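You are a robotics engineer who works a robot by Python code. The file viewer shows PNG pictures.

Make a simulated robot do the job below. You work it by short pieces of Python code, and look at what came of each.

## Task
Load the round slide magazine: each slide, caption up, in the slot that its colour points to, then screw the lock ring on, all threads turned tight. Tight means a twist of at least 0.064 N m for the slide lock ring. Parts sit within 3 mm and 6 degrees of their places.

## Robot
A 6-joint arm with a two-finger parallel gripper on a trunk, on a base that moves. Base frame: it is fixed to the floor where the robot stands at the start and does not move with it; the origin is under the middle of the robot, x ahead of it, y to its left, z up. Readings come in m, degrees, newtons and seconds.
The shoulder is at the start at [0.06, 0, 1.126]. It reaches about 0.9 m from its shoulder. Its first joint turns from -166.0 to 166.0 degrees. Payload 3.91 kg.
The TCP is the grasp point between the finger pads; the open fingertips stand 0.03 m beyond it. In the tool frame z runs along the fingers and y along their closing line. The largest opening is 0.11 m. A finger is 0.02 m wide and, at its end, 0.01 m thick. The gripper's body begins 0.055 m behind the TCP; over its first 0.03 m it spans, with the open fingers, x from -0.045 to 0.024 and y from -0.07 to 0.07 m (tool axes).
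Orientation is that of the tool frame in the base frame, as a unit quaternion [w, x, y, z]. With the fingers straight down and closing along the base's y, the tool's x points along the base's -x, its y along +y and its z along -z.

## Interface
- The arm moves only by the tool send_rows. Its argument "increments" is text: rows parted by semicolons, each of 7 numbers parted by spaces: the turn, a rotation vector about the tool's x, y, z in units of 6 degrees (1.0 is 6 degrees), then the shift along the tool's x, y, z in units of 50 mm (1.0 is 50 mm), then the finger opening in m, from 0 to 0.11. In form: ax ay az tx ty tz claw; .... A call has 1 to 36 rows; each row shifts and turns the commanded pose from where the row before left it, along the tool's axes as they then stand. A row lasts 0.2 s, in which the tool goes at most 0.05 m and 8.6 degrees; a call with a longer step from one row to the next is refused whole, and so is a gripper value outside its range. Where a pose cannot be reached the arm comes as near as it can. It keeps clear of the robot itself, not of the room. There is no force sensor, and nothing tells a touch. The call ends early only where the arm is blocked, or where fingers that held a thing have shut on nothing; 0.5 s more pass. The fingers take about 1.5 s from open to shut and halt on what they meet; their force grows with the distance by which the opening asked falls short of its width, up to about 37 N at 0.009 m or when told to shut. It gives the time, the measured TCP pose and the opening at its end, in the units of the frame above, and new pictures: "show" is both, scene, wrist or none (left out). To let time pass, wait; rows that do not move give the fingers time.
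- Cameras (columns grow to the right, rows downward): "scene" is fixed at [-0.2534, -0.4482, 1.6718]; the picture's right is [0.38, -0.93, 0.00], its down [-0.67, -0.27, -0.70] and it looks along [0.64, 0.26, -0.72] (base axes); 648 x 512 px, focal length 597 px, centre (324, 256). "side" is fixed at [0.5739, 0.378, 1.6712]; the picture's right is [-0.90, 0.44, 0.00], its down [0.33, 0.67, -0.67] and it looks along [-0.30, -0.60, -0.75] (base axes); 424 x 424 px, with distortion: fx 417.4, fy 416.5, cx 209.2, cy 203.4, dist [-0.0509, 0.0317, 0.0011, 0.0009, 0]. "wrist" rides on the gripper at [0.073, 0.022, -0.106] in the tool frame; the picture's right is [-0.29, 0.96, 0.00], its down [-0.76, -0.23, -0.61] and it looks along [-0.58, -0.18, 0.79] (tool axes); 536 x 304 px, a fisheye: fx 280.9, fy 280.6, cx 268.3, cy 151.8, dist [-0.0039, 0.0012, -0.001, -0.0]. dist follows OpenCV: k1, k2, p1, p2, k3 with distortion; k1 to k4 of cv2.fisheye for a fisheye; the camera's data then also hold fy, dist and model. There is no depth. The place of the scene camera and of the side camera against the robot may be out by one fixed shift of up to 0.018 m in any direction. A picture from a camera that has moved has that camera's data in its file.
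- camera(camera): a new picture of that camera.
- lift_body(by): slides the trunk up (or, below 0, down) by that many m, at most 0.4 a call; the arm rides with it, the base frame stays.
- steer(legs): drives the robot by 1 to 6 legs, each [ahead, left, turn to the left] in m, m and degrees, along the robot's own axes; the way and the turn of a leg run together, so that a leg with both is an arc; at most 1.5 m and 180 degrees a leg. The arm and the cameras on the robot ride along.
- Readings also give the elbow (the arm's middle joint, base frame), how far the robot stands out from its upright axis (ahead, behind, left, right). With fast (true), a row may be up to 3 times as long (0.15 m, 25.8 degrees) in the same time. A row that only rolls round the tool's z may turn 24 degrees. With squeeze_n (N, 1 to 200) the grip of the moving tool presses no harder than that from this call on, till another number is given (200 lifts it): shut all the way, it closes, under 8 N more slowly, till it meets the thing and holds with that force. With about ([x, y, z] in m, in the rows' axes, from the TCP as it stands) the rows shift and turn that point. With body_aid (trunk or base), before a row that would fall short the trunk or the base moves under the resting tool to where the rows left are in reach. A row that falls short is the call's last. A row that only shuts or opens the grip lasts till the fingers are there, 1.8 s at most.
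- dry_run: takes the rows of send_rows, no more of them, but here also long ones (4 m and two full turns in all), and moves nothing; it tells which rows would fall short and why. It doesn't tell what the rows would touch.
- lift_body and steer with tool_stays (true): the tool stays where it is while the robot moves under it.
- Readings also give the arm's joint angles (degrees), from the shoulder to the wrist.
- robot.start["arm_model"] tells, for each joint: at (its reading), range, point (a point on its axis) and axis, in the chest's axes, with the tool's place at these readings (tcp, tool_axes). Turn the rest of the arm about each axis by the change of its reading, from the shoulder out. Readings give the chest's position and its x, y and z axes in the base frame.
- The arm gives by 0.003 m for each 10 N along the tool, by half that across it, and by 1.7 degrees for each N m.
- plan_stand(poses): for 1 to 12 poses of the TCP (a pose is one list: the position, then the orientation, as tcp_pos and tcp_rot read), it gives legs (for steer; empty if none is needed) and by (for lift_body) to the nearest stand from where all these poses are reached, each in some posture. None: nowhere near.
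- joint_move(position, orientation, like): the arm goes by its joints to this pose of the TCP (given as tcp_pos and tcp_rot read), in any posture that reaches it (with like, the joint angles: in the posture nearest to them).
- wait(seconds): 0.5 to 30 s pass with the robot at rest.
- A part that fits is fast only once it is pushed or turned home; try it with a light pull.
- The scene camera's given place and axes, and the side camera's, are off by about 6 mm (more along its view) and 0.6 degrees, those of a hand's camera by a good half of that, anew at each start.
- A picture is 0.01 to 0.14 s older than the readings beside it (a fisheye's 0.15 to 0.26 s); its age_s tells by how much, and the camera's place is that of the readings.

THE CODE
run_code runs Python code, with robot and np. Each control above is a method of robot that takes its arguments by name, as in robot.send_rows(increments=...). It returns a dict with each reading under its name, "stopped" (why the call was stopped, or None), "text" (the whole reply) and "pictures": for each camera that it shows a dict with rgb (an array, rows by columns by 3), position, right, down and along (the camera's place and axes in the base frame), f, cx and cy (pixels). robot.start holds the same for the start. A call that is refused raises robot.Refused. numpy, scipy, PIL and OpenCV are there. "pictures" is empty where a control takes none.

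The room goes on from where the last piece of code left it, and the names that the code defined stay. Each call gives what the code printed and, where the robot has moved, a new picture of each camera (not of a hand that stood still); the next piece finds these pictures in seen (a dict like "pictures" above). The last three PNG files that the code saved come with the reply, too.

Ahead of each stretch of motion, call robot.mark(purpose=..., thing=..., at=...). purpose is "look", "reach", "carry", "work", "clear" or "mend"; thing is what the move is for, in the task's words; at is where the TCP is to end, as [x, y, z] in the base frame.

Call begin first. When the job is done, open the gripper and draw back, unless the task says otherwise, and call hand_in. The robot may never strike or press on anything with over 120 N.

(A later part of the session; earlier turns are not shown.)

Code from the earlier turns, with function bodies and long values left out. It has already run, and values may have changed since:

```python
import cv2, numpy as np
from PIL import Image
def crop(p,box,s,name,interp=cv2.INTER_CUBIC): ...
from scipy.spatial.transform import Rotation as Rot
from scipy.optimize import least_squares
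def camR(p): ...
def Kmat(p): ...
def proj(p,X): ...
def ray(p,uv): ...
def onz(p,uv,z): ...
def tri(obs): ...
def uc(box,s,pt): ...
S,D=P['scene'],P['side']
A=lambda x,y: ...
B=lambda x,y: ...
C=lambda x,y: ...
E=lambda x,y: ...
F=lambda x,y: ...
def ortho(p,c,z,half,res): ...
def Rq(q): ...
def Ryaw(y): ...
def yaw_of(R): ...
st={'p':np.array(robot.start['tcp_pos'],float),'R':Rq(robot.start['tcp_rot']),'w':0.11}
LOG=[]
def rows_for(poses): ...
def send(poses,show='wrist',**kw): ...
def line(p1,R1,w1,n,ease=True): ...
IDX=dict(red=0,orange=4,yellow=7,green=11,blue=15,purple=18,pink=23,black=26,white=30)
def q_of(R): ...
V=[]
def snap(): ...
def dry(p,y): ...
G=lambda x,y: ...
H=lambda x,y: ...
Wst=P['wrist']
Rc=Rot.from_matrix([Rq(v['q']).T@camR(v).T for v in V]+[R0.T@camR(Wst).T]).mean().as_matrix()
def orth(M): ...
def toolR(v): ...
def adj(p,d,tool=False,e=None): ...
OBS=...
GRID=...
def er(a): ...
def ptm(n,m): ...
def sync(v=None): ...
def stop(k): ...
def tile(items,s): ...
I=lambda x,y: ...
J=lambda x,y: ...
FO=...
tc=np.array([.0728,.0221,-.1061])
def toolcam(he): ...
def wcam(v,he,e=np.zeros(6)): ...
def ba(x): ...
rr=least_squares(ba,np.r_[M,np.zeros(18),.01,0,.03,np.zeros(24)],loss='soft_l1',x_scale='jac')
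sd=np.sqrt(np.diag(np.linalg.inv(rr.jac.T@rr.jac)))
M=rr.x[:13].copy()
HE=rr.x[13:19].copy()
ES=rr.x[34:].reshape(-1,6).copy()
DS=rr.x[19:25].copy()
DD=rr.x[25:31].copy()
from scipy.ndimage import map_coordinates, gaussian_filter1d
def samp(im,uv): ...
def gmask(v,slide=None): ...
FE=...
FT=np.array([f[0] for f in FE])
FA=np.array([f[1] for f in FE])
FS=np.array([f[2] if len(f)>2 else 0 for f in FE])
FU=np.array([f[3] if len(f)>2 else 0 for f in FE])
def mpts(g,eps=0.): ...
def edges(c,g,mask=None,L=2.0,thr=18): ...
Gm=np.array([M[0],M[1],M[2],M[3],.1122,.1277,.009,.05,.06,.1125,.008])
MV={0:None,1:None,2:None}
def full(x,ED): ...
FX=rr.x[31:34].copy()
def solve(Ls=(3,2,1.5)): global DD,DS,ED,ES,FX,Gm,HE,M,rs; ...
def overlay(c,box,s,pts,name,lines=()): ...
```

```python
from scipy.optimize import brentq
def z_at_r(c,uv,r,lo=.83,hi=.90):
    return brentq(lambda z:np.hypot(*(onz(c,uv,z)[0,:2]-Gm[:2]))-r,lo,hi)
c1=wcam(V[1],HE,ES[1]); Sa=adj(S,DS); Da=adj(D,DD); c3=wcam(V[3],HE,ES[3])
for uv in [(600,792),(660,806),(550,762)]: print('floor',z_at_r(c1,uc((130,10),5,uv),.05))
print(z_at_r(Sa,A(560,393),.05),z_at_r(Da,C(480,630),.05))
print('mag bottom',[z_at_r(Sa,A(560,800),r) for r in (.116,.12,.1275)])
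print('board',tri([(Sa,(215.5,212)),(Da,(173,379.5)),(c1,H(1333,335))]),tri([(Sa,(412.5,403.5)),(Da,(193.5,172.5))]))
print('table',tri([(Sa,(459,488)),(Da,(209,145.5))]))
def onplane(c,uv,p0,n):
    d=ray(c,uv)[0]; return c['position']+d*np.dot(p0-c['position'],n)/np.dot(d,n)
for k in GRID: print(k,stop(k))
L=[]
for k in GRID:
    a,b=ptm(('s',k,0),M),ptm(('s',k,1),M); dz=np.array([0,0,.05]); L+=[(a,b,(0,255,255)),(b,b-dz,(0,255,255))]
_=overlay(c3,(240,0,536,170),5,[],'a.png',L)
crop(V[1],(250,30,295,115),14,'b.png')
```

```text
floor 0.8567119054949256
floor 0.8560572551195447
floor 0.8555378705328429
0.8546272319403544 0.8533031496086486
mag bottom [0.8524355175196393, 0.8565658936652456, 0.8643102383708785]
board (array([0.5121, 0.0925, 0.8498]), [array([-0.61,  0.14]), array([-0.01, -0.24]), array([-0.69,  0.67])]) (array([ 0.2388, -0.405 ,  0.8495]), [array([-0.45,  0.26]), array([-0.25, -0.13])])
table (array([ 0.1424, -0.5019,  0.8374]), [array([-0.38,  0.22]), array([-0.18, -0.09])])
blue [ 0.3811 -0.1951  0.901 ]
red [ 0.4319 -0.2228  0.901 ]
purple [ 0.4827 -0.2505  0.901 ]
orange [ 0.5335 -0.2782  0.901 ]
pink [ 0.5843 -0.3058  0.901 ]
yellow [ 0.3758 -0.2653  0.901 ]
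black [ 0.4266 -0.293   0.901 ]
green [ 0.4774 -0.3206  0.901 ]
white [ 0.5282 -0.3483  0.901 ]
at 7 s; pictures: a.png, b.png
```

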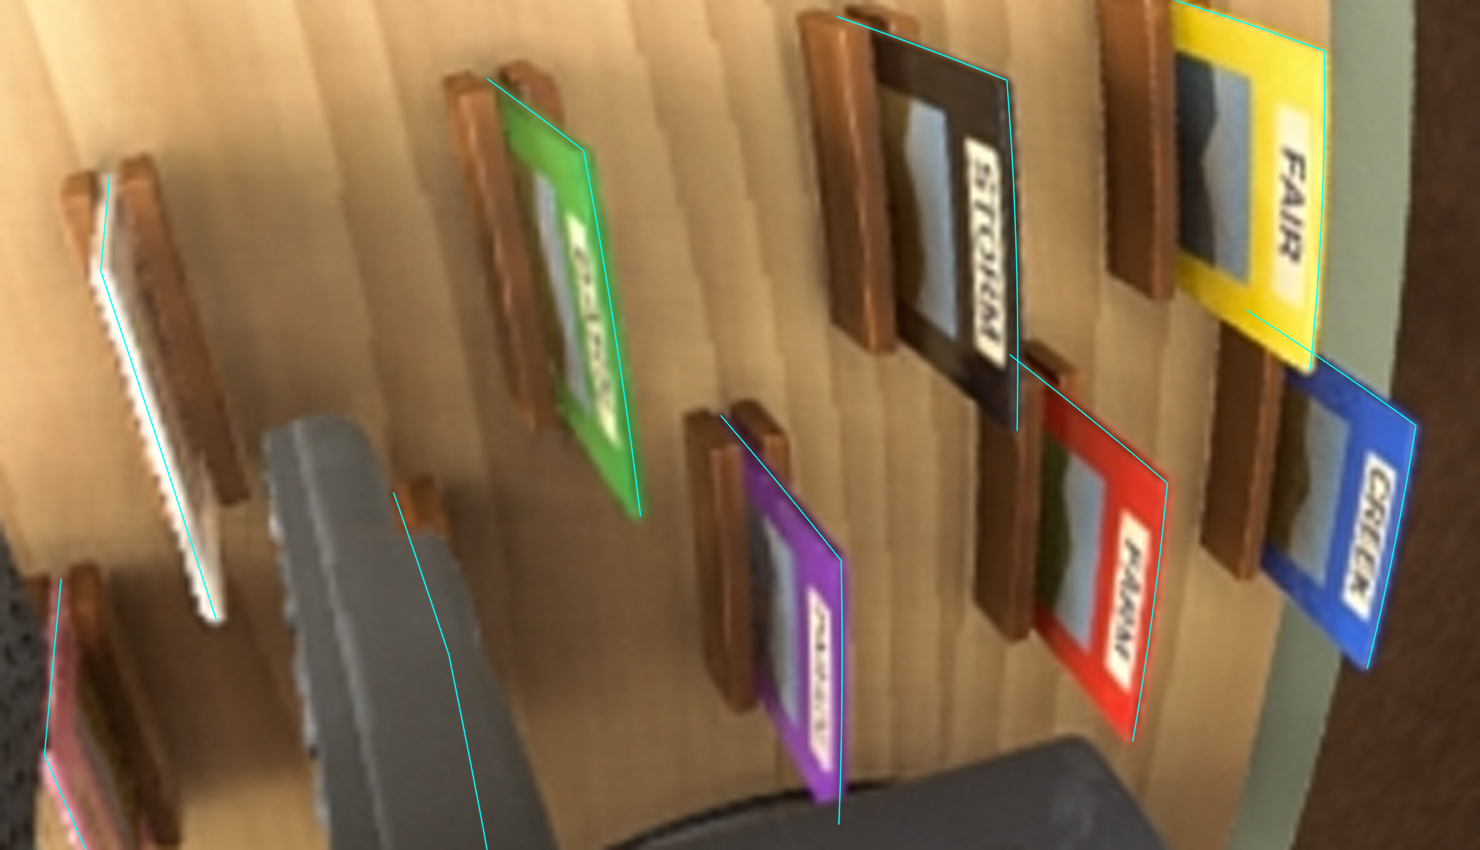

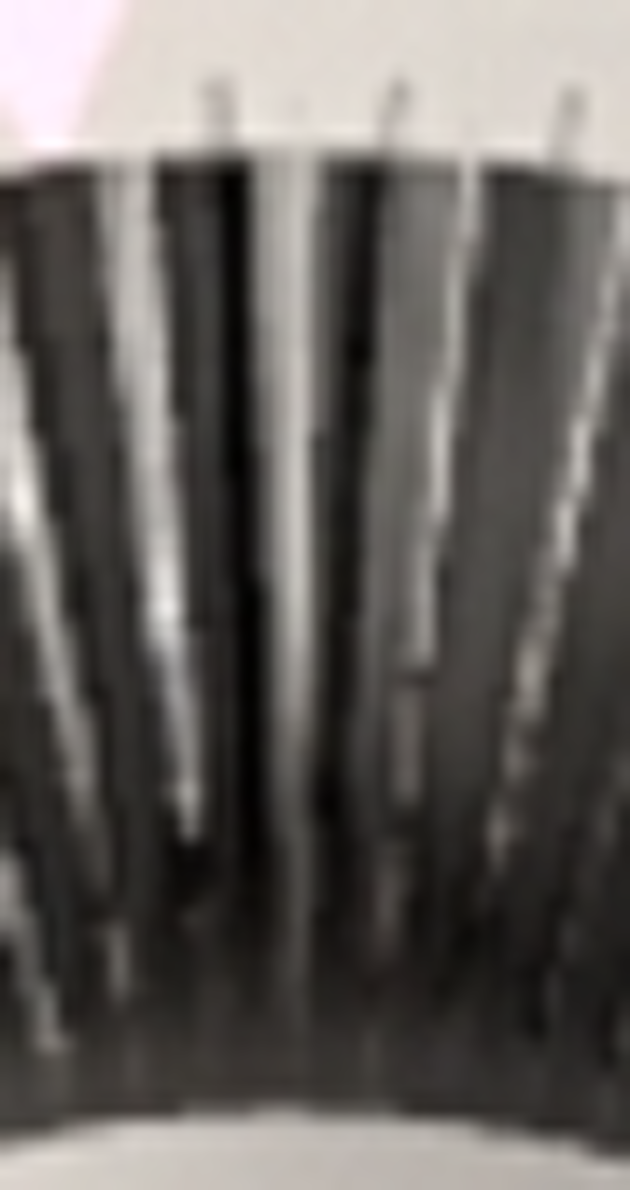

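```python
def setst(c): st['p']=c['pt'].copy(); st['R']=c['Rt'].copy()
setst(c3); T=stop('white'); ZG=M[8]+.03-.007; YP=M[9]+180
r=send(line([T[0],T[1],ZG],Ryaw(YP),.016,4),show=None); v=snap()
c=wcam(v,HE); print(np.degrees(Rot.from_matrix(Ryaw(YP).T@c['Rt']).as_rotvec()))
_=overlay(c,(190,20,420,190),6,[],'a.png',L)
```

```text
#4 t=8.7 pos [0.528, -0.3494, 0.9261] err mm [-0.23 -1.09  2.11] rot err [-0.1  -0.06 -0.17] w 0.0148 stopped None
view 4 has tcp False [ 0.528  -0.3494  0.9261] [0.0, -0.512, 0.859, 0.001] 0.0148 [ 0.4727 -0.4026  1.0313] [-0.7039  0.7103  0.002 ] [ 0.4308  0.4292 -0.7939]
[-0.1548 -0.0171 -0.1443]
at 9 s; pictures: scene, wrist, side, a.png
```

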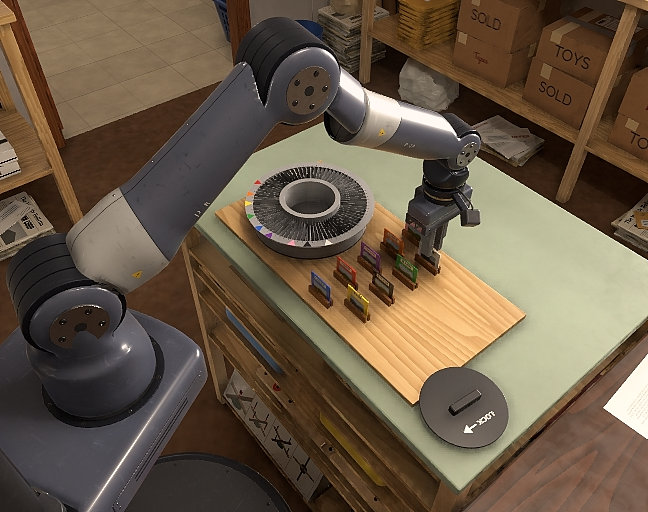

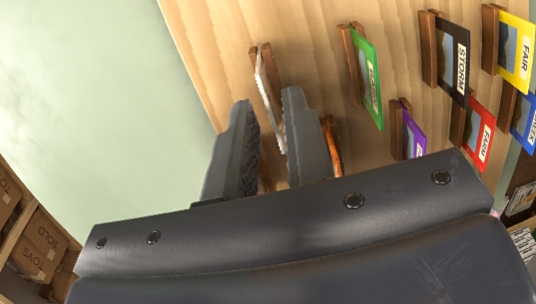

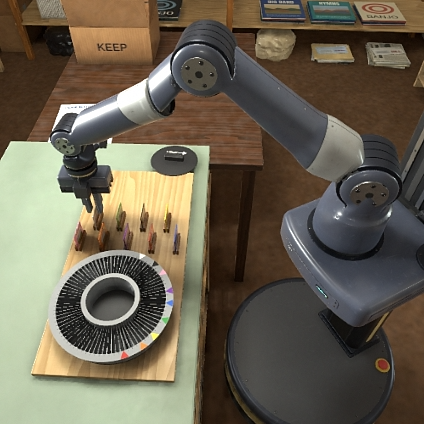

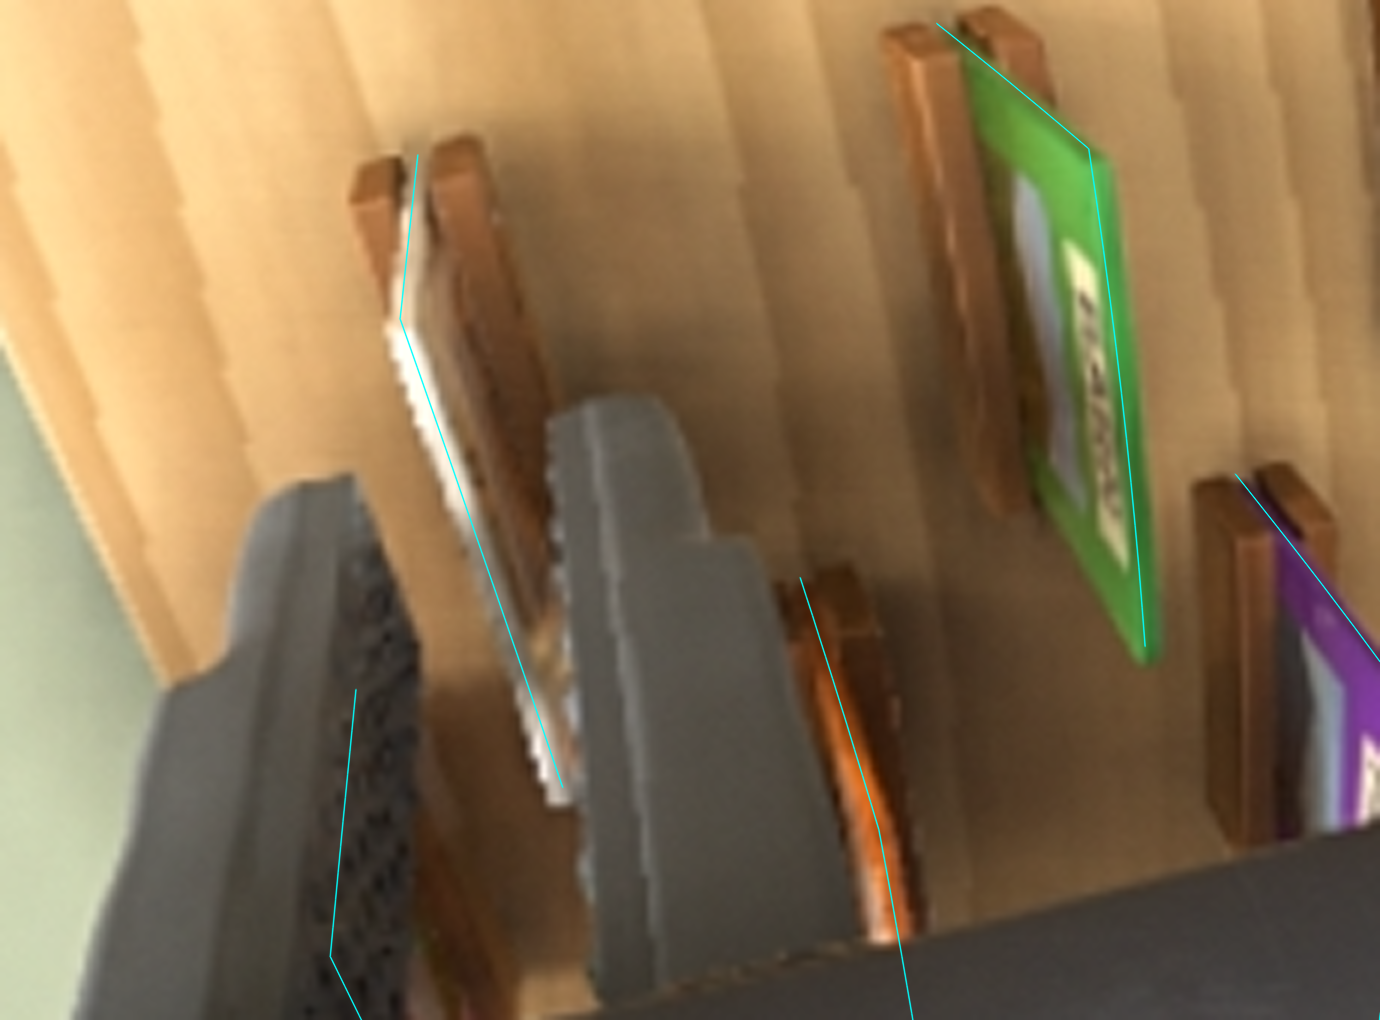

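```python
crop(V[4],(400,0,536,180),7,'a.png')
for v in V: print(v['tcp'],v['position']-toolR(v)@tc, (v['position']-toolR(v)@tc-v['tcp'])*1e3)
am=robot.start['arm_model']
def fk(q):
    p=np.array(am['tcp']); R=np.array(am['tool_axes']).T
    for i in range(6,-1,-1):
        ax=np.array(am['axis'][i]); 
        if not ax.any(): continue
        Ri=Rot.from_rotvec(ax/np.linalg.norm(ax)*np.radians(q[i]-am['at'][i])).as_matrix(); o=np.array(am['point'][i]); p=o+Ri@(p-o); R=Ri@R
    return p,R
for r in LOG:
    p,R=fk(r['joint angles']); print(p+[0,0,1.1255],yaw_of(R),r['chest position'],r['elbow'],r['trunk travel left (down, up)'])
```

```text
[ 0.4097 -0.0106  1.0704] [ 0.41   -0.0096  1.0701] [ 0.2873  0.9844 -0.3275]
[ 0.4751 -0.096   0.996 ] [ 0.4758 -0.0955  0.9962] [0.6972 0.5123 0.1665]
[ 0.4997 -0.1864  0.9867] [ 0.4996 -0.1856  0.9867] [-0.0594  0.7828  0.0243]
[ 0.5287 -0.3493  0.9554] [ 0.5299 -0.3496  0.9554] [ 1.1589 -0.3357 -0.0389]
[ 0.528  -0.3494  0.9261] [ 0.5266 -0.3489  0.9252] [-1.437   0.4574 -0.9373]
[ 0.4094 -0.0112  1.0696] 187.7020444026687 [0.0006, 0.0003, 1.1267] [0.1423, -0.0016, 1.4817] [-0.566, 0.024]
[ 0.4748 -0.0968  0.9969] 198.05763519363407 [0.0017, 0.0003, 1.1274] [0.2403, -0.0398, 1.4402] [-0.566, 0.024]
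[ 0.4985 -0.186   0.9877] 213.7934949806097 [0.0018, -0.0, 1.1274] [0.2633, -0.0889, 1.418] [-0.566, 0.024]
[ 0.5282 -0.3496  0.9559] 241.62825676271945 [0.0011, -0.0002, 1.1262] [0.2972, -0.1778, 1.3377] [-0.566, 0.024]
[ 0.5264 -0.3492  0.9265] 241.54418259710553 [0.001, -0.0001, 1.1262] [0.3063, -0.1827, 1.3248] [-0.566, 0.024]
at 9 s; pictures: a.png
```

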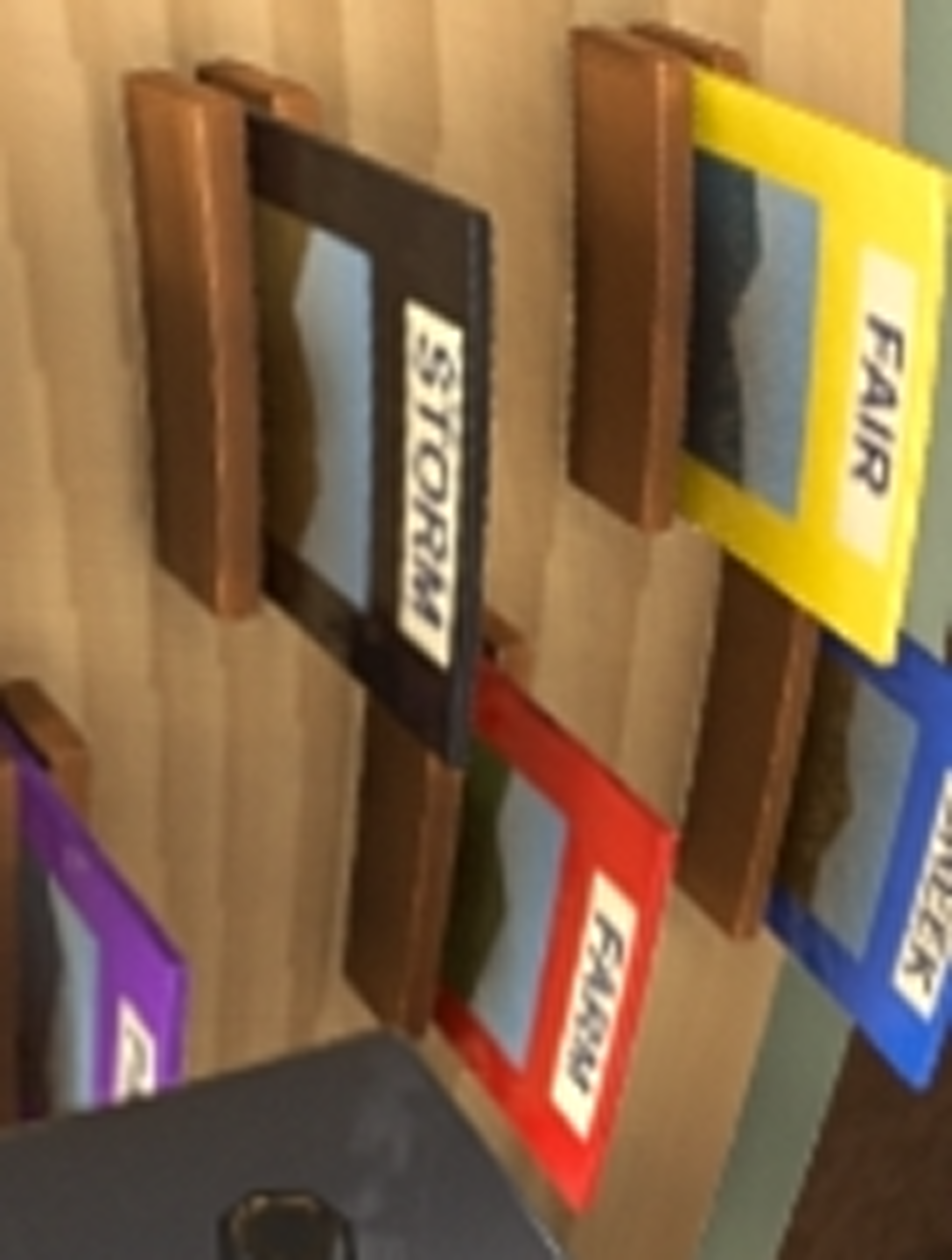

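```python
K=lambda x,y:uc((400,0),7,(x,y)); K2=lambda x,y:uc((190,20),6,(x,y))
for (k,j),uv in {('black',1):(481,216),('black',0):(456,768),('yellow',1):(945,177),('yellow',0):(888,664),('purple',1):(179,966),('red',1):(673,833),('red',0):(580,1212),('blue',0):(924,1091)}.items(): OBS.append((4,('s',k,j),K(*uv)))
for (k,j),uv in {('white',1):(400,322),('white',0):(563,803),('green',1):(1098,157),('green',0):(1148,664)}.items(): OBS.append((4,('s',k,j),K2(*uv)))
for v in V:
    v['tcp0']=v['tcp'].copy(); v['tcp']=(v['tcp0']+v['position']-toolR(v)@tc)/2
def snap():
    r=robot.camera(camera='wrist'); p=r['pictures']['wrist']; src=LOG[-1]
    p['tcp0']=np.array(src['tcp_pos']); p['tcp']=(p['tcp0']+p['position']-toolR(p)@tc)/2; p['q']=src['tcp_rot']; p['w']=src['width']; p['cmd']=(st['p'].copy(),st['R'].copy()); p['ja']=src['joint angles']; V.append(p)
    print('view',len(V)-1,p['tcp'],'vs cmd',(p['tcp']-st['p'])*1e3); return p
solve((1.5,))
c4=wcam(V[4],HE,ES[4]); c3=wcam(V[3],HE,ES[3])
print(c3['pt'],c4['pt'],V[4]['cmd'][0],stop('white'),c4['Rt'].T@(stop('white')-c4['pt']),np.degrees(Rot.from_matrix(Ryaw(M[9]+180).T@c4['Rt']).as_rotvec()))
```

```text
G [ 0.568  -0.0946  0.8969 83.811   0.1121  0.1275  0.0101  0.0499  0.0599  0.1121  0.0081] 
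sd [0.0005 0.0004 0.0011 0.0889 0.0002 0.0002 0.0001 0.0001 0.0001 0.0003 0.0001] 
M [ 0.1221  0.1129  0.3812 -0.1947  0.9011 61.3224  0.0579  0.064   0.0499] 
HE [-0.0031 -0.0011  0.0027  0.0015  0.0015  0.005 ] [0.0005 0.0003 0.0011 0.0013 0.0016 0.0015] [0.0095 0.0007 0.0297] 
ES [[ 0.      0.0001 -0.0001 -0.0005  0.0003 -0.0001]
 [-0.0001 -0.0006  0.0005 -0.0014  0.0008 -0.0007]
 [-0.0005  0.0004  0.0006  0.0022 -0.0002 -0.0009]
 [ 0.0001  0.0003 -0.0002  0.0007  0.0007 -0.0015]
 [ 0.0005 -0.0002 -0.0008 -0.0011 -0.0013  0.0015]] edge mad px 0.10080696799520991 {0: 233, 1: 188, 2: 163, 'S': 375, 'D': 415}
[ 0.5294 -0.3492  0.9552] [ 0.5278 -0.3494  0.9248] [ 0.5282 -0.3483  0.924 ] [ 0.5283 -0.348   0.9011] [-0.0014  0.0002  0.0237] [-0.0566  0.0025 -0.3284]
at 9 s; pictures: none, as the robot has not moved
```

```python
setst(c4)
r=send([(st['p'],st['R'],0.0)],show=None,squeeze_n=20); v=snap()
def slide_lines(x0,zt,y=0,col=(0,255,255)):
    a,b,c,d=[np.array(p) for p in([x0+.025,y,zt],[x0+.025,y,zt+.05],[x0-.025,y,zt+.05],[x0-.025,y,zt])]
    return [(a,b,col),(b,c,col),(c,d,col),(d,a,col)]
T=toolcam(HE); T['rgb']=v['rgb']
_=overlay(T,(220,30,340,170),8,[],'a.png',slide_lines(-.0014,.0237))
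```

```text
#5 t=9.6 pos [0.5282, -0.3493, 0.9259] err mm [0.4  0.08 1.09] rot err [ 0.37 -0.08  0.31] w 0.0011 stopped None
view 5 [ 0.5277 -0.3487  0.9253] vs cmd [-0.109   0.7243  0.4613]
at 10 s; pictures: scene, wrist, side, a.png
```

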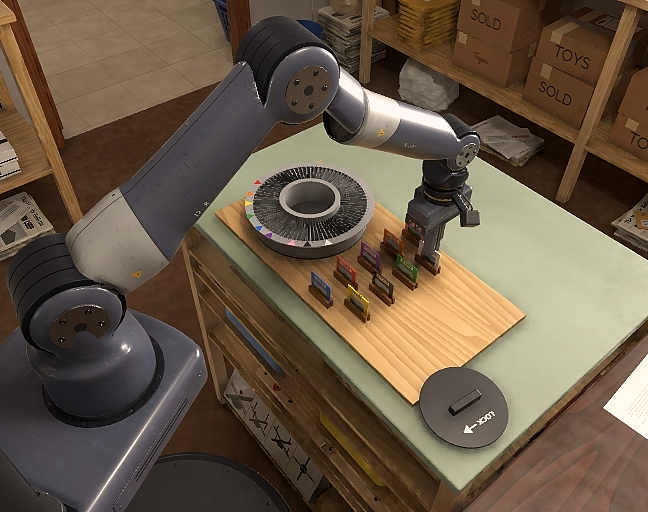

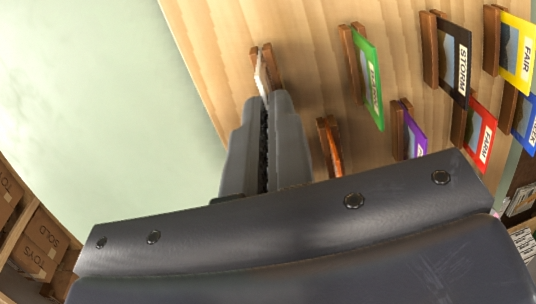

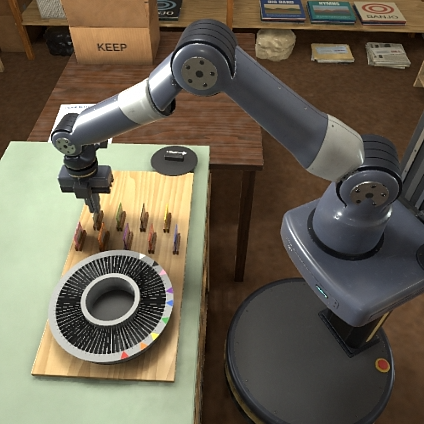

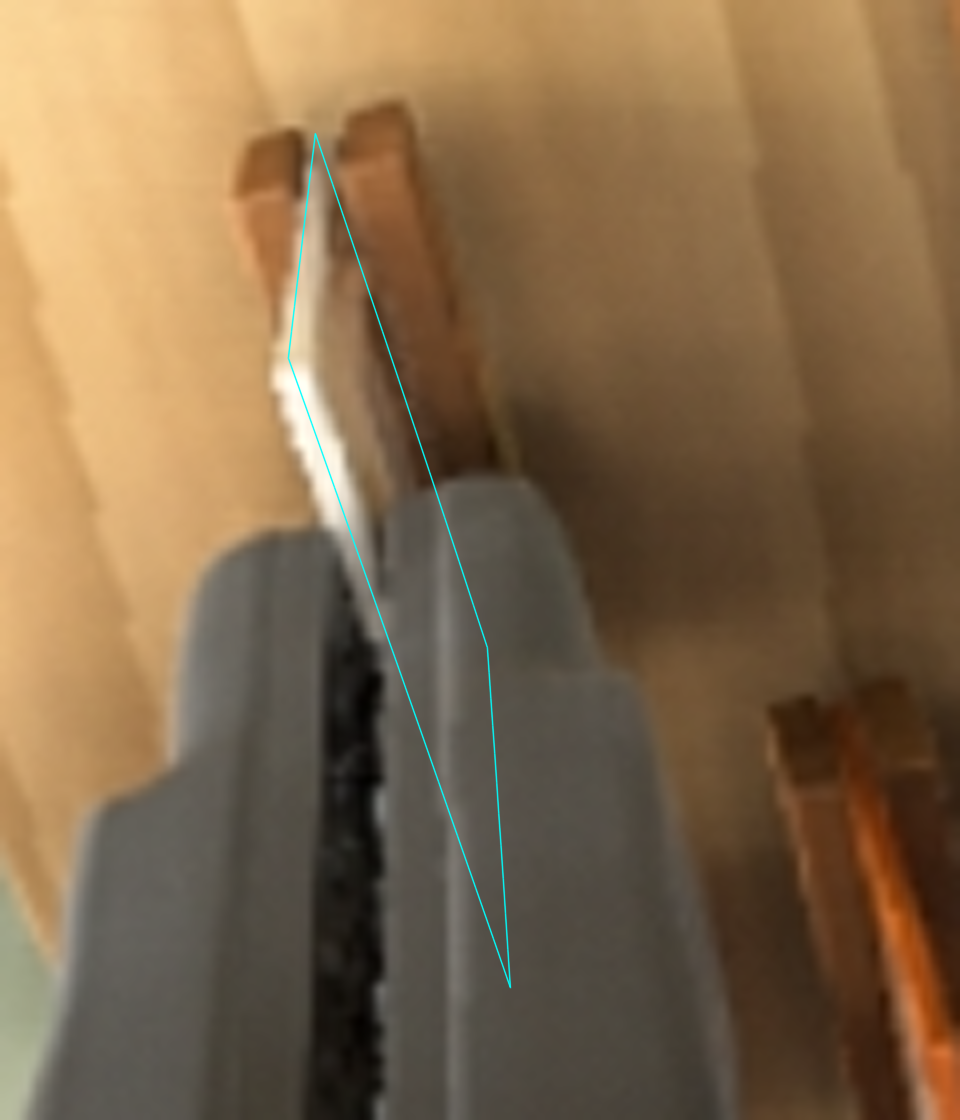

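```python
def arc(p1,yaw1,zc,w1=None,rad0=.02,rad1=.02,vmax=.04,acc=.012,wspan=(0,1),R1=None):
    """up from here to height zc, across, down to p1; rounded corners; turn on the way"""
    p0=st['p'].copy(); p1=np.array(p1,float); w0=st['w']; w1=w0 if w1 is None else w1
    a=np.r_[p0[:2],zc]; b=np.r_[p1[:2],zc]; Lh=np.linalg.norm(b-a); u=(b-a)/Lh; ez=np.array([0,0,1.])
    r0=min(rad0,zc-p0[2]); r1=min(rad1,zc-p1[2]); h=Lh/2
    t=np.linspace(0,1,200)[:,None]; bz=lambda A_,B_,C_:(1-t)**2*A_+2*t*(1-t)*B_+t*t*C_
    pts=np.vstack([np.linspace(p0,a-ez*r0,60),bz(a-ez*r0,a,a+u*h),bz(b-u*h,b,b-ez*r1),np.linspace(b-ez*r1,p1,60)])
    fr=np.clip((pts-a)@u/Lh,0,1); y0=yaw_of(st['R']); dy=yaw1-y0
    ds=np.maximum(np.linalg.norm(np.diff(pts,axis=0),axis=1),np.abs(np.diff(fr)*dy)/8.2*vmax)+1e-9; s=np.r_[0,np.cumsum(ds)]; Lt=s[-1]
    n=2
    while True:
        k=np.arange(n)+.5; sp=np.minimum(vmax,acc*np.minimum(k,n-k))
        if sp.sum()>=Lt: break
        n+=1
    si=np.cumsum(sp)/sp.sum()*Lt; e0=Rot.from_matrix(Ryaw(y0).T@st['R']).as_rotvec(); e1=np.zeros(3) if R1 is None else Rot.from_matrix(Ryaw(yaw1).T@R1).as_rotvec(); out=[]
    for x in si:
        p=np.array([np.interp(x,s,pts[:,j]) for j in range(3)]); f=np.interp(x,s,fr); fw=np.clip((f-wspan[0])/(wspan[1]-wspan[0]),0,1)
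        out.append((p,Ryaw(y0+dy*f)@Rot.from_rotvec(e0*(1-f)+e1*f).as_matrix(),w0+(w1-w0)*fw))
    return out
def slot(k,g=None):
    g=Gm if g is None else g; a=g[3]+4.5*IDX[k]; return np.r_[g[:2],g[2]]+er(a)*(g[4]+g[8])/2,a
def locate(v,slide=0.,Ls=(3.5,2,1.5),e0=None):
    e=np.zeros(6) if e0 is None else e0; m=gmask(v,slide); X=mpts(Gm)
    for L_ in Ls:
        i,uv,n=edges(wcam(v,HE,e),Gm,m,L_)
        o=least_squares(lambda e:np.r_[np.sum((proj(wcam(v,HE,e),X[i])-uv)*n,1)/.2,e[:3]/.001,e[3:]/.002],e,loss='cauchy',x_scale=.001); e=o.x
    c=wcam(v,HE,e); v['e']=e; print('locate n',len(i),'arrow pts',(FT[i]=='ar').sum(),'mad',round(np.median(np.abs(o.fun[:-6]))*.2,3),'e',e[:3]*1e3,np.degrees(e[3:])); return c
def report(c,k,h):
    p,a=slot(k); Rs=Ryaw(a); b=c['pt']+c['Rt']@np.array([h[0],h[1],h[2]+.05])
    d=Rs.T@(b-p); print('slide bottom vs slot mouth (out, side, down) mm',d*1e3,'rot',np.degrees(Rot.from_matrix(Rs.T@c['Rt']).as_rotvec())); return d
def show_slot(c,k,h,name='a.png',box=(200,10,350,170),s=7):
    p,a=slot(k); C0=np.r_[Gm[:3]]; Ls=[(C0+er(a+d)*Gm[8],C0+er(a+d)*Gm[4],(255,0,0)) for d in(-2.25,2.25)]
    Ls+=[(c['pt']+c['Rt']@u,c['pt']+c['Rt']@w,col) for u,w,col in slide_lines(h[0],h[2],h[1])]
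    Image.fromarray(np.hstack([overlay(c,box,s,[],None),overlay(c,box,s,[],None,Ls)])).save(name)
def mark(purpose,thing,p): robot.mark(purpose=purpose,thing=thing,at=[round(float(x),4) for x in p])
k='white'; h=np.array([-.0014,0,.0237]); p,a=slot(k)
tgt=p+[0,0,.014]-Ryaw(a)@(h+[0,0,.05])
mark('carry','white slide',tgt-[0,0,.055])
r=send(arc(tgt,a,1.002,rad0=.025,rad1=.02),show=None); v=snap(); c=locate(v,h[0]); print((c['pt']-tgt)*1e3); report(c,k,h); show_slot(c,k,h,box=(215,10,325,150))
```

```text
#6 t=12.1 pos [0.5004, -0.1486, 0.9869] err mm [0.52 0.75 2.3 ] rot err [-0.03 -0.25  0.27] w 0.0016 stopped None
view 6 [ 0.5003 -0.1486  0.9855] vs cmd [0.4071 0.7702 0.8826]
locate n 187 arrow pts 60 mad 0.19 e [-0.0174 -0.5664  1.3588] [-0.0722  0.0054  0.1124]
[0.3897 0.2038 2.2414]
slide bottom vs slot mouth (out, side, down) mm [ -0.6472  -0.1343 -16.2458] rot [ 0.0363 -0.1678  0.0814]
at 12 s; pictures: scene, wrist, side, a.png
```

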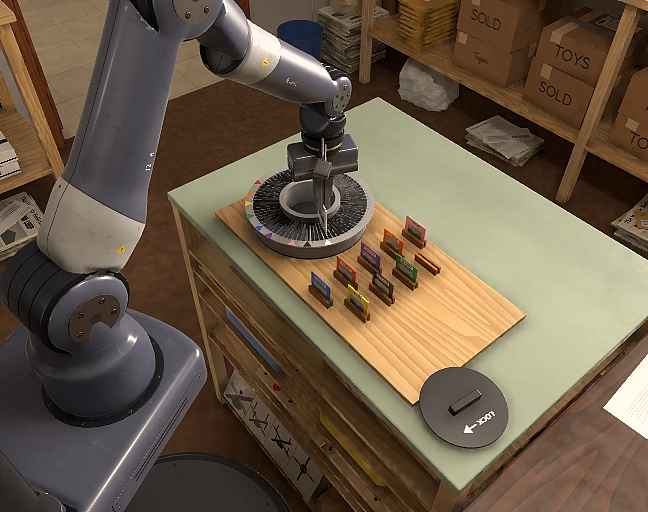

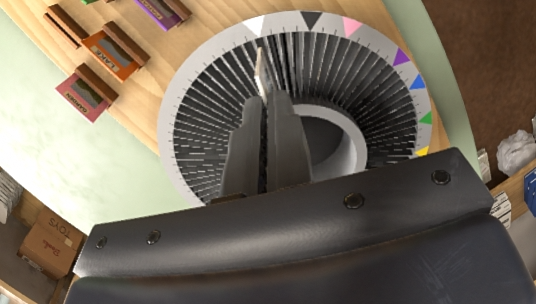

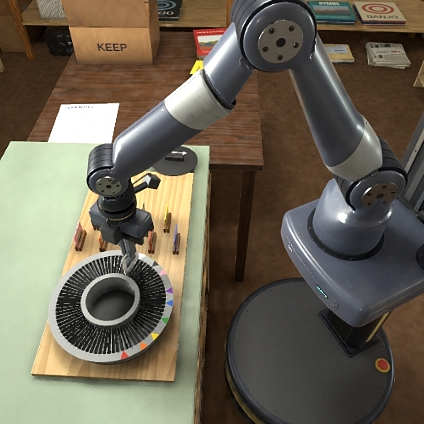

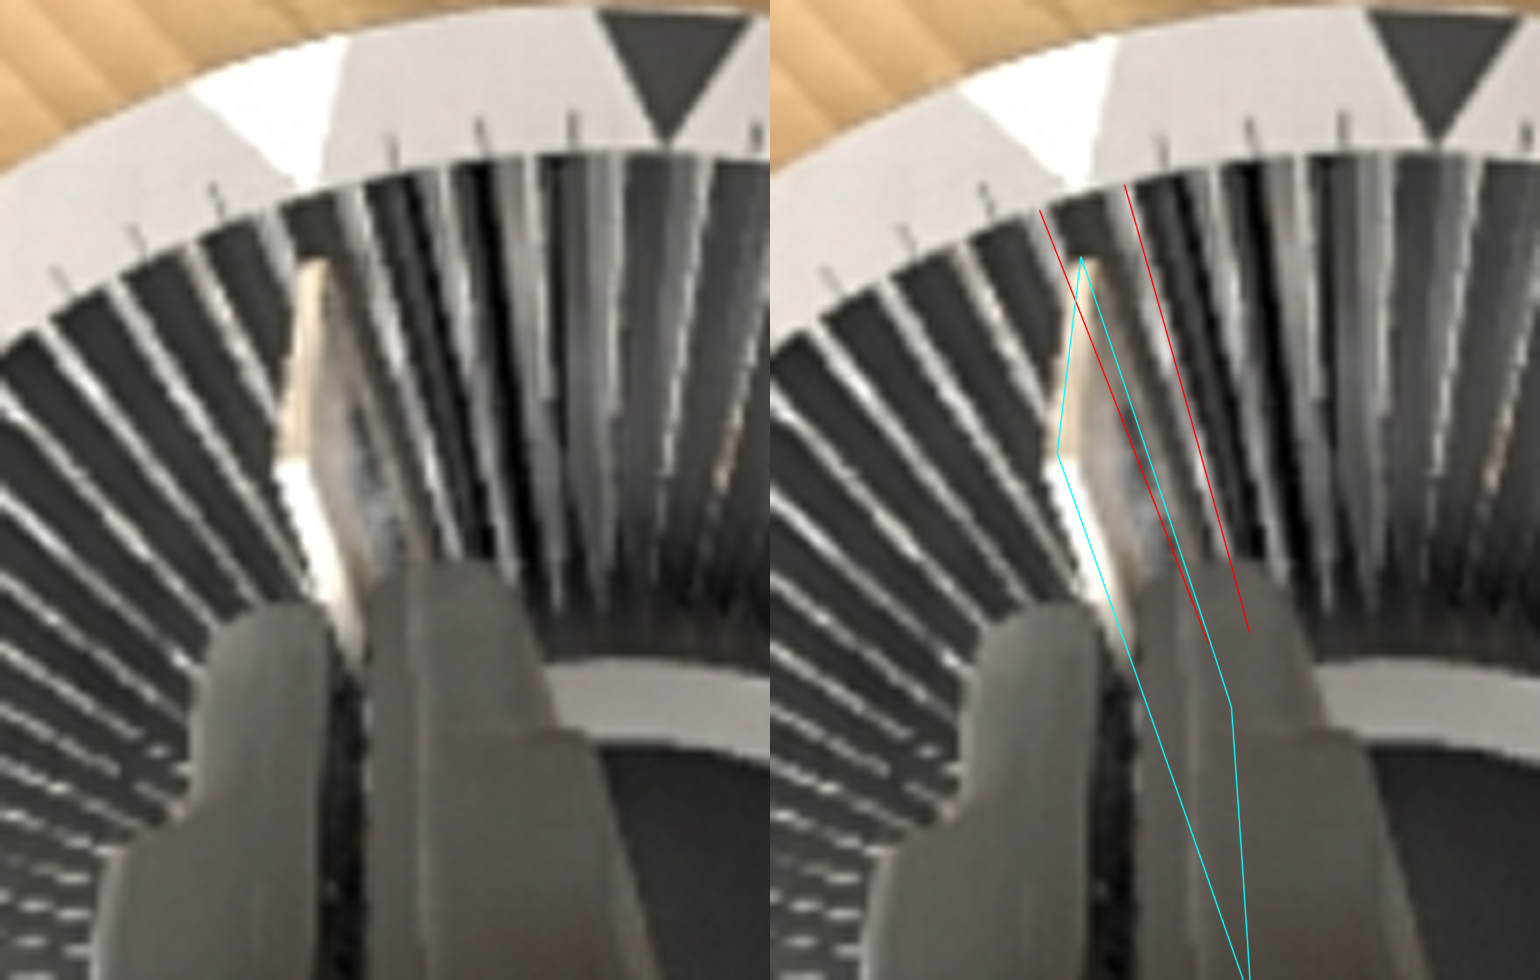

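```python
MV[6]=h[0]; ES=np.vstack([ES,np.zeros((len(V)-len(ES),6))]); ES[6]=v['e']; solve((1.5,1.2))
BOX=(215,10,325,150)
def inhand(bot,top,zt):
    T=toolcam(HE); b=onz(T,uc(BOX,7,bot),zt+.05)[0]; t=onz(T,uc(BOX,7,top),zt)[0]
    print('near corners: bottom',b*1e3,'top',t*1e3); return b,t
c4=wcam(V[4],HE,ES[4]); h0=c4['Rt'].T@(stop('white')-c4['pt']); print(h0)
b,t=inhand((316,260),(291,460),h0[2])
c=wcam(v,HE,ES[6]); h=np.array([b[0]-.025,b[1],h0[2]]); report(c,k,h)
```

```text
G [ 0.568  -0.0944  0.8967 83.8064  0.1122  0.1275  0.0101  0.0499  0.0599  0.1123  0.0081] 
sd [0.0005 0.0004 0.0011 0.0886 0.0002 0.0003 0.0001 0.0001 0.0001 0.0003 0.0001] 
M [ 0.1222  0.113   0.3811 -0.1945  0.9009 61.3195  0.0579  0.064   0.05  ] 
HE [-0.0031 -0.0011  0.0026  0.0016  0.0019  0.0048] [0.0005 0.0003 0.0011 0.0011 0.0014 0.0015] [0.0095 0.0008 0.0297] 
ES [[-0.0001 -0.0005  0.0002 -0.0011  0.0006 -0.0012]
 [-0.0005  0.0006  0.0003  0.0019  0.     -0.0016]
 [ 0.0001  0.0003 -0.0003  0.0007  0.0005 -0.0018]
 [ 0.0005 -0.0002 -0.001  -0.001  -0.0014  0.0013]
 [ 0.     -0.      0.     -0.     -0.     -0.    ]
 [-0.     -0.0005  0.0012 -0.0006  0.      0.002 ]] edge mad px 0.10248020330630007 {0: 232, 1: 186, 2: 159, 6: 186, 'S': 373, 'D': 415}
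[-0.0014  0.0002  0.0237]
near corners: bottom [23.1715  0.3721 73.7005] top [23.0229  0.1003 23.7005]
slide bottom vs slot mouth (out, side, down) mm [ -1.1251   0.2226 -16.2593] rot [ 0.0072 -0.1963  0.0762]
at 12 s; pictures: none, as the robot has not moved
```

```python
def slot_pose(k,h,down,out=0.,side=0.):
    p,a=slot(k); R=Ryaw(a); return p+R@np.array([out,side,down])-R@(h+[0,0,.05]),R
def descend(pt,R,fr,w=0.):
    z0=st['p'][2]; return [(np.r_[pt[:2],z0+(pt[2]-z0)*f],R,w) for f in fr]
setst(c); pt,R=slot_pose(k,h,-.002,.0001)
r=send(descend(pt,R,[.2,.6,1]),show=None); v=snap(); c=locate(v,h[0]); report(c,k,h); show_slot(c,k,h,box=BOX)
```

```text
#7 t=13.0 pos [0.4985, -0.1491, 0.9699] err mm [-1.16  0.73 -2.49] rot err [ 0.4  -0.1   0.16] w 0.0016 stopped None
view 7 [ 0.4989 -0.1485  0.9702] vs cmd [-0.7785  1.3411 -2.1697]
locate n 172 arrow pts 59 mad 0.113 e [ 0.1297 -1.437   1.8654] [ 0.0874  0.1064 -0.0107]
slide bottom vs slot mouth (out, side, down) mm [ 0.6308 -0.0885 -1.6956] rot [ 0.3227 -0.0267  0.1624]
at 13 s; pictures: scene, wrist, side, a.png
```

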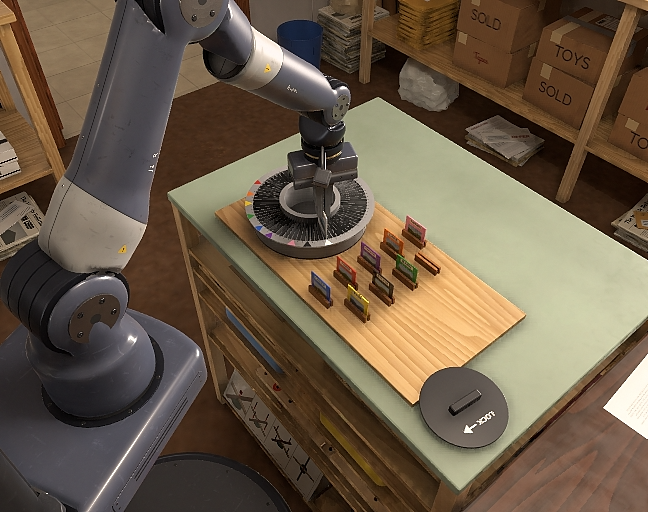

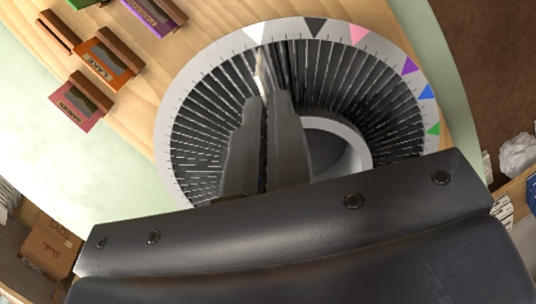

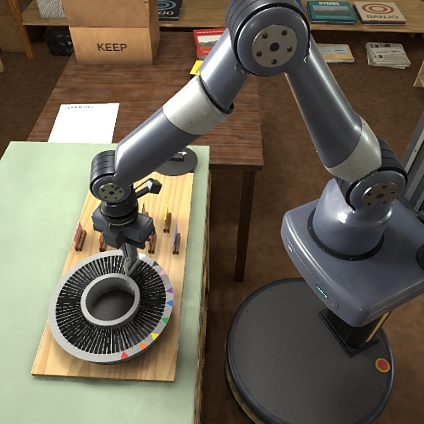

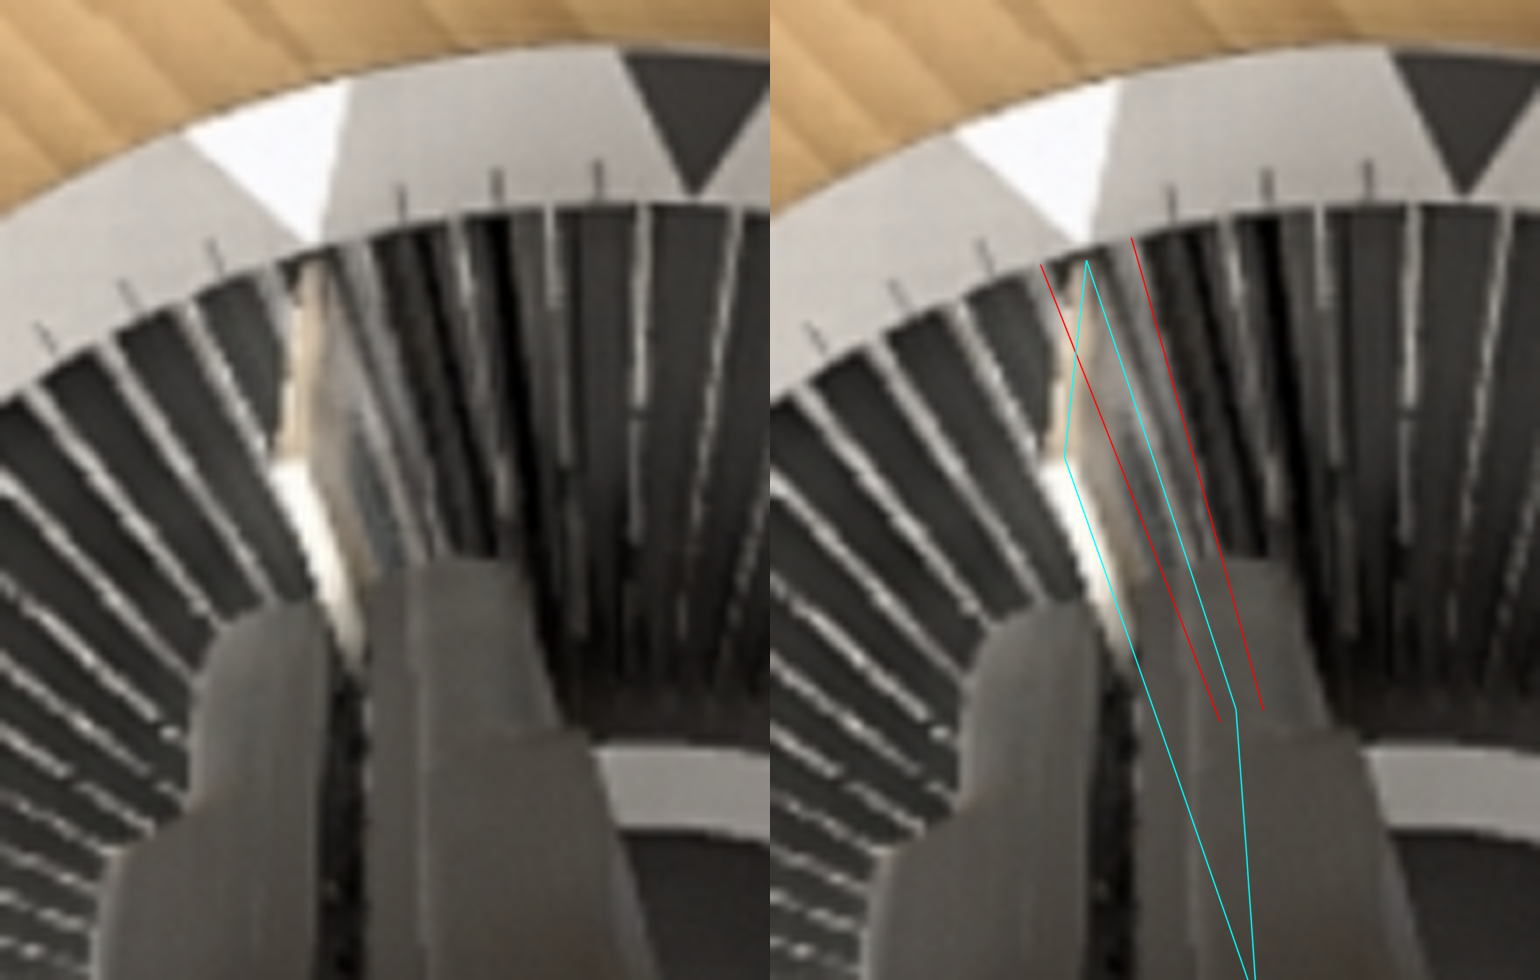

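```python
def blend(c,g=.5):
    # trust the picture for place, half for the turn
    b=c['pt']+c['Rt']@(h+[0,0,.05]); R=st['R']@Rot.from_rotvec(g*Rot.from_matrix(st['R'].T@c['Rt']).as_rotvec()).as_matrix()
    st['R']=R; st['p']=b-R@(h+[0,0,.05])
blend(c); pt,R=slot_pose(k,h,.007)
r=send(descend(pt,R,[.12,.5,1]),show=None); v=snap(); c=locate(v,h[0]); report(c,k,h); show_slot(c,k,h,box=BOX)
```

```text
#8 t=13.9 pos [0.5006, -0.148, 0.9626] err mm [ 0.86  1.77 -0.79] rot err [ 0.4  -0.1   0.16] w 0.0016 stopped None
view 8 [ 0.5004 -0.1484  0.962 ] vs cmd [ 0.6917  1.3773 -1.4123]
locate n 164 arrow pts 58 mad 0.104 e [-0.4364 -1.3445  2.3951] [ 0.1275  0.0696 -0.125 ]
slide bottom vs slot mouth (out, side, down) mm [-0.2728 -0.4337  6.0167] rot [ 0.228  -0.0408  0.1808]
at 14 s; pictures: scene, wrist, side, a.png
```

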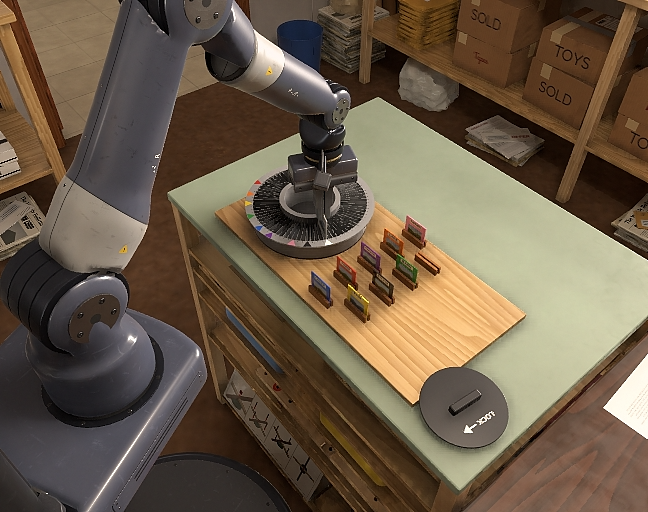

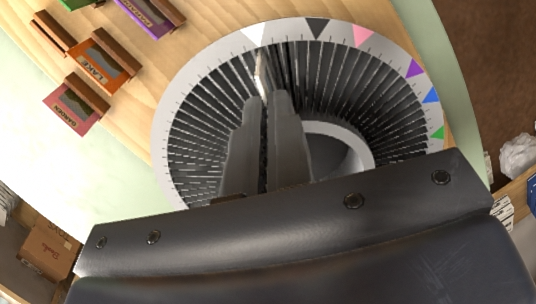

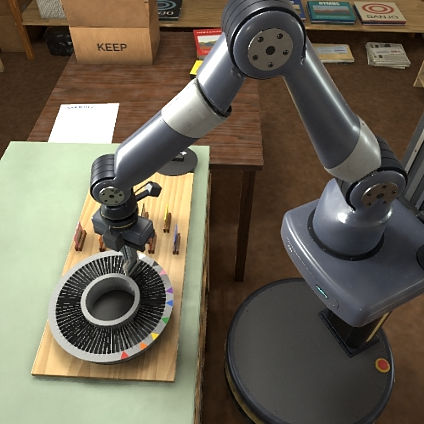

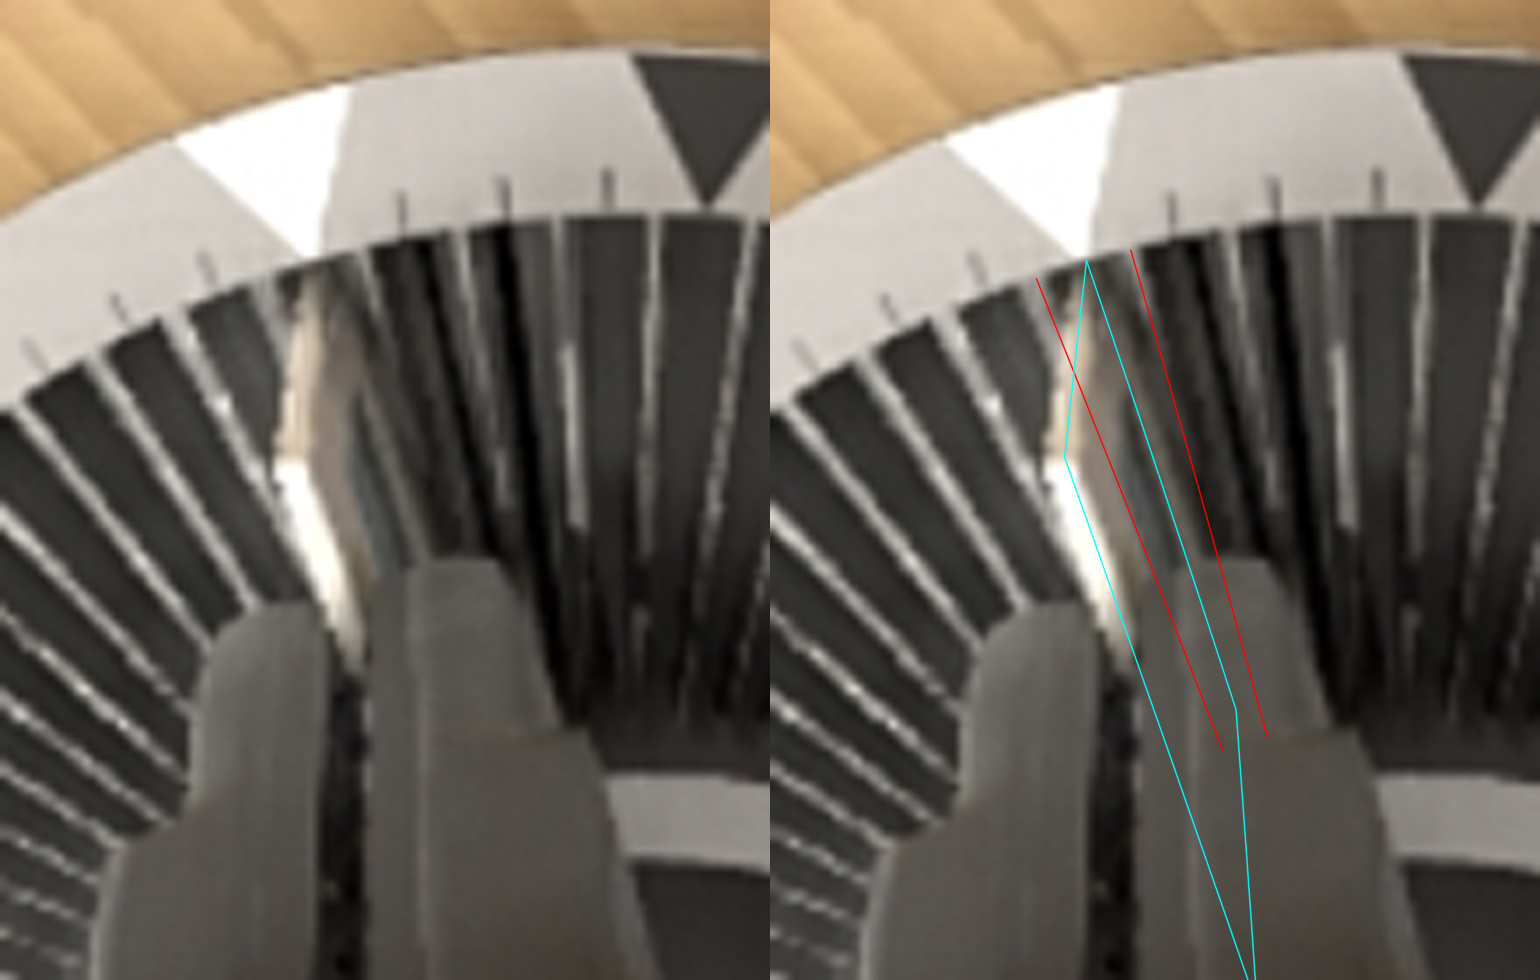

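```python
blend(c); pt,R=slot_pose(k,h,.0412)
r=send(descend(pt,R,[.15,.42,.7,.9,1]),show=None); v=snap(); c=locate(v,h[0],e0=V[-2]['e']); report(c,k,h); show_slot(c,k,h,box=BOX)
```

```text
#9 t=15.3 pos [0.5006, -0.1488, 0.9291] err mm [ 0.86  0.97 -0.09] rot err [-0.03 -0.25  0.02] w 0.0016 stopped None
view 9 [ 0.5002 -0.1485  0.9291] vs cmd [ 0.4513  1.3011 -0.1402]
locate n 126 arrow pts 45 mad 0.181 e [-0.4398 -1.0963  0.1714] [0.0745 0.033  0.0083]
slide bottom vs slot mouth (out, side, down) mm [-0.3292  0.4245 41.1619] rot [-0.2152 -0.1482  0.1399]
at 15 s; pictures: scene, wrist, side, a.png
```

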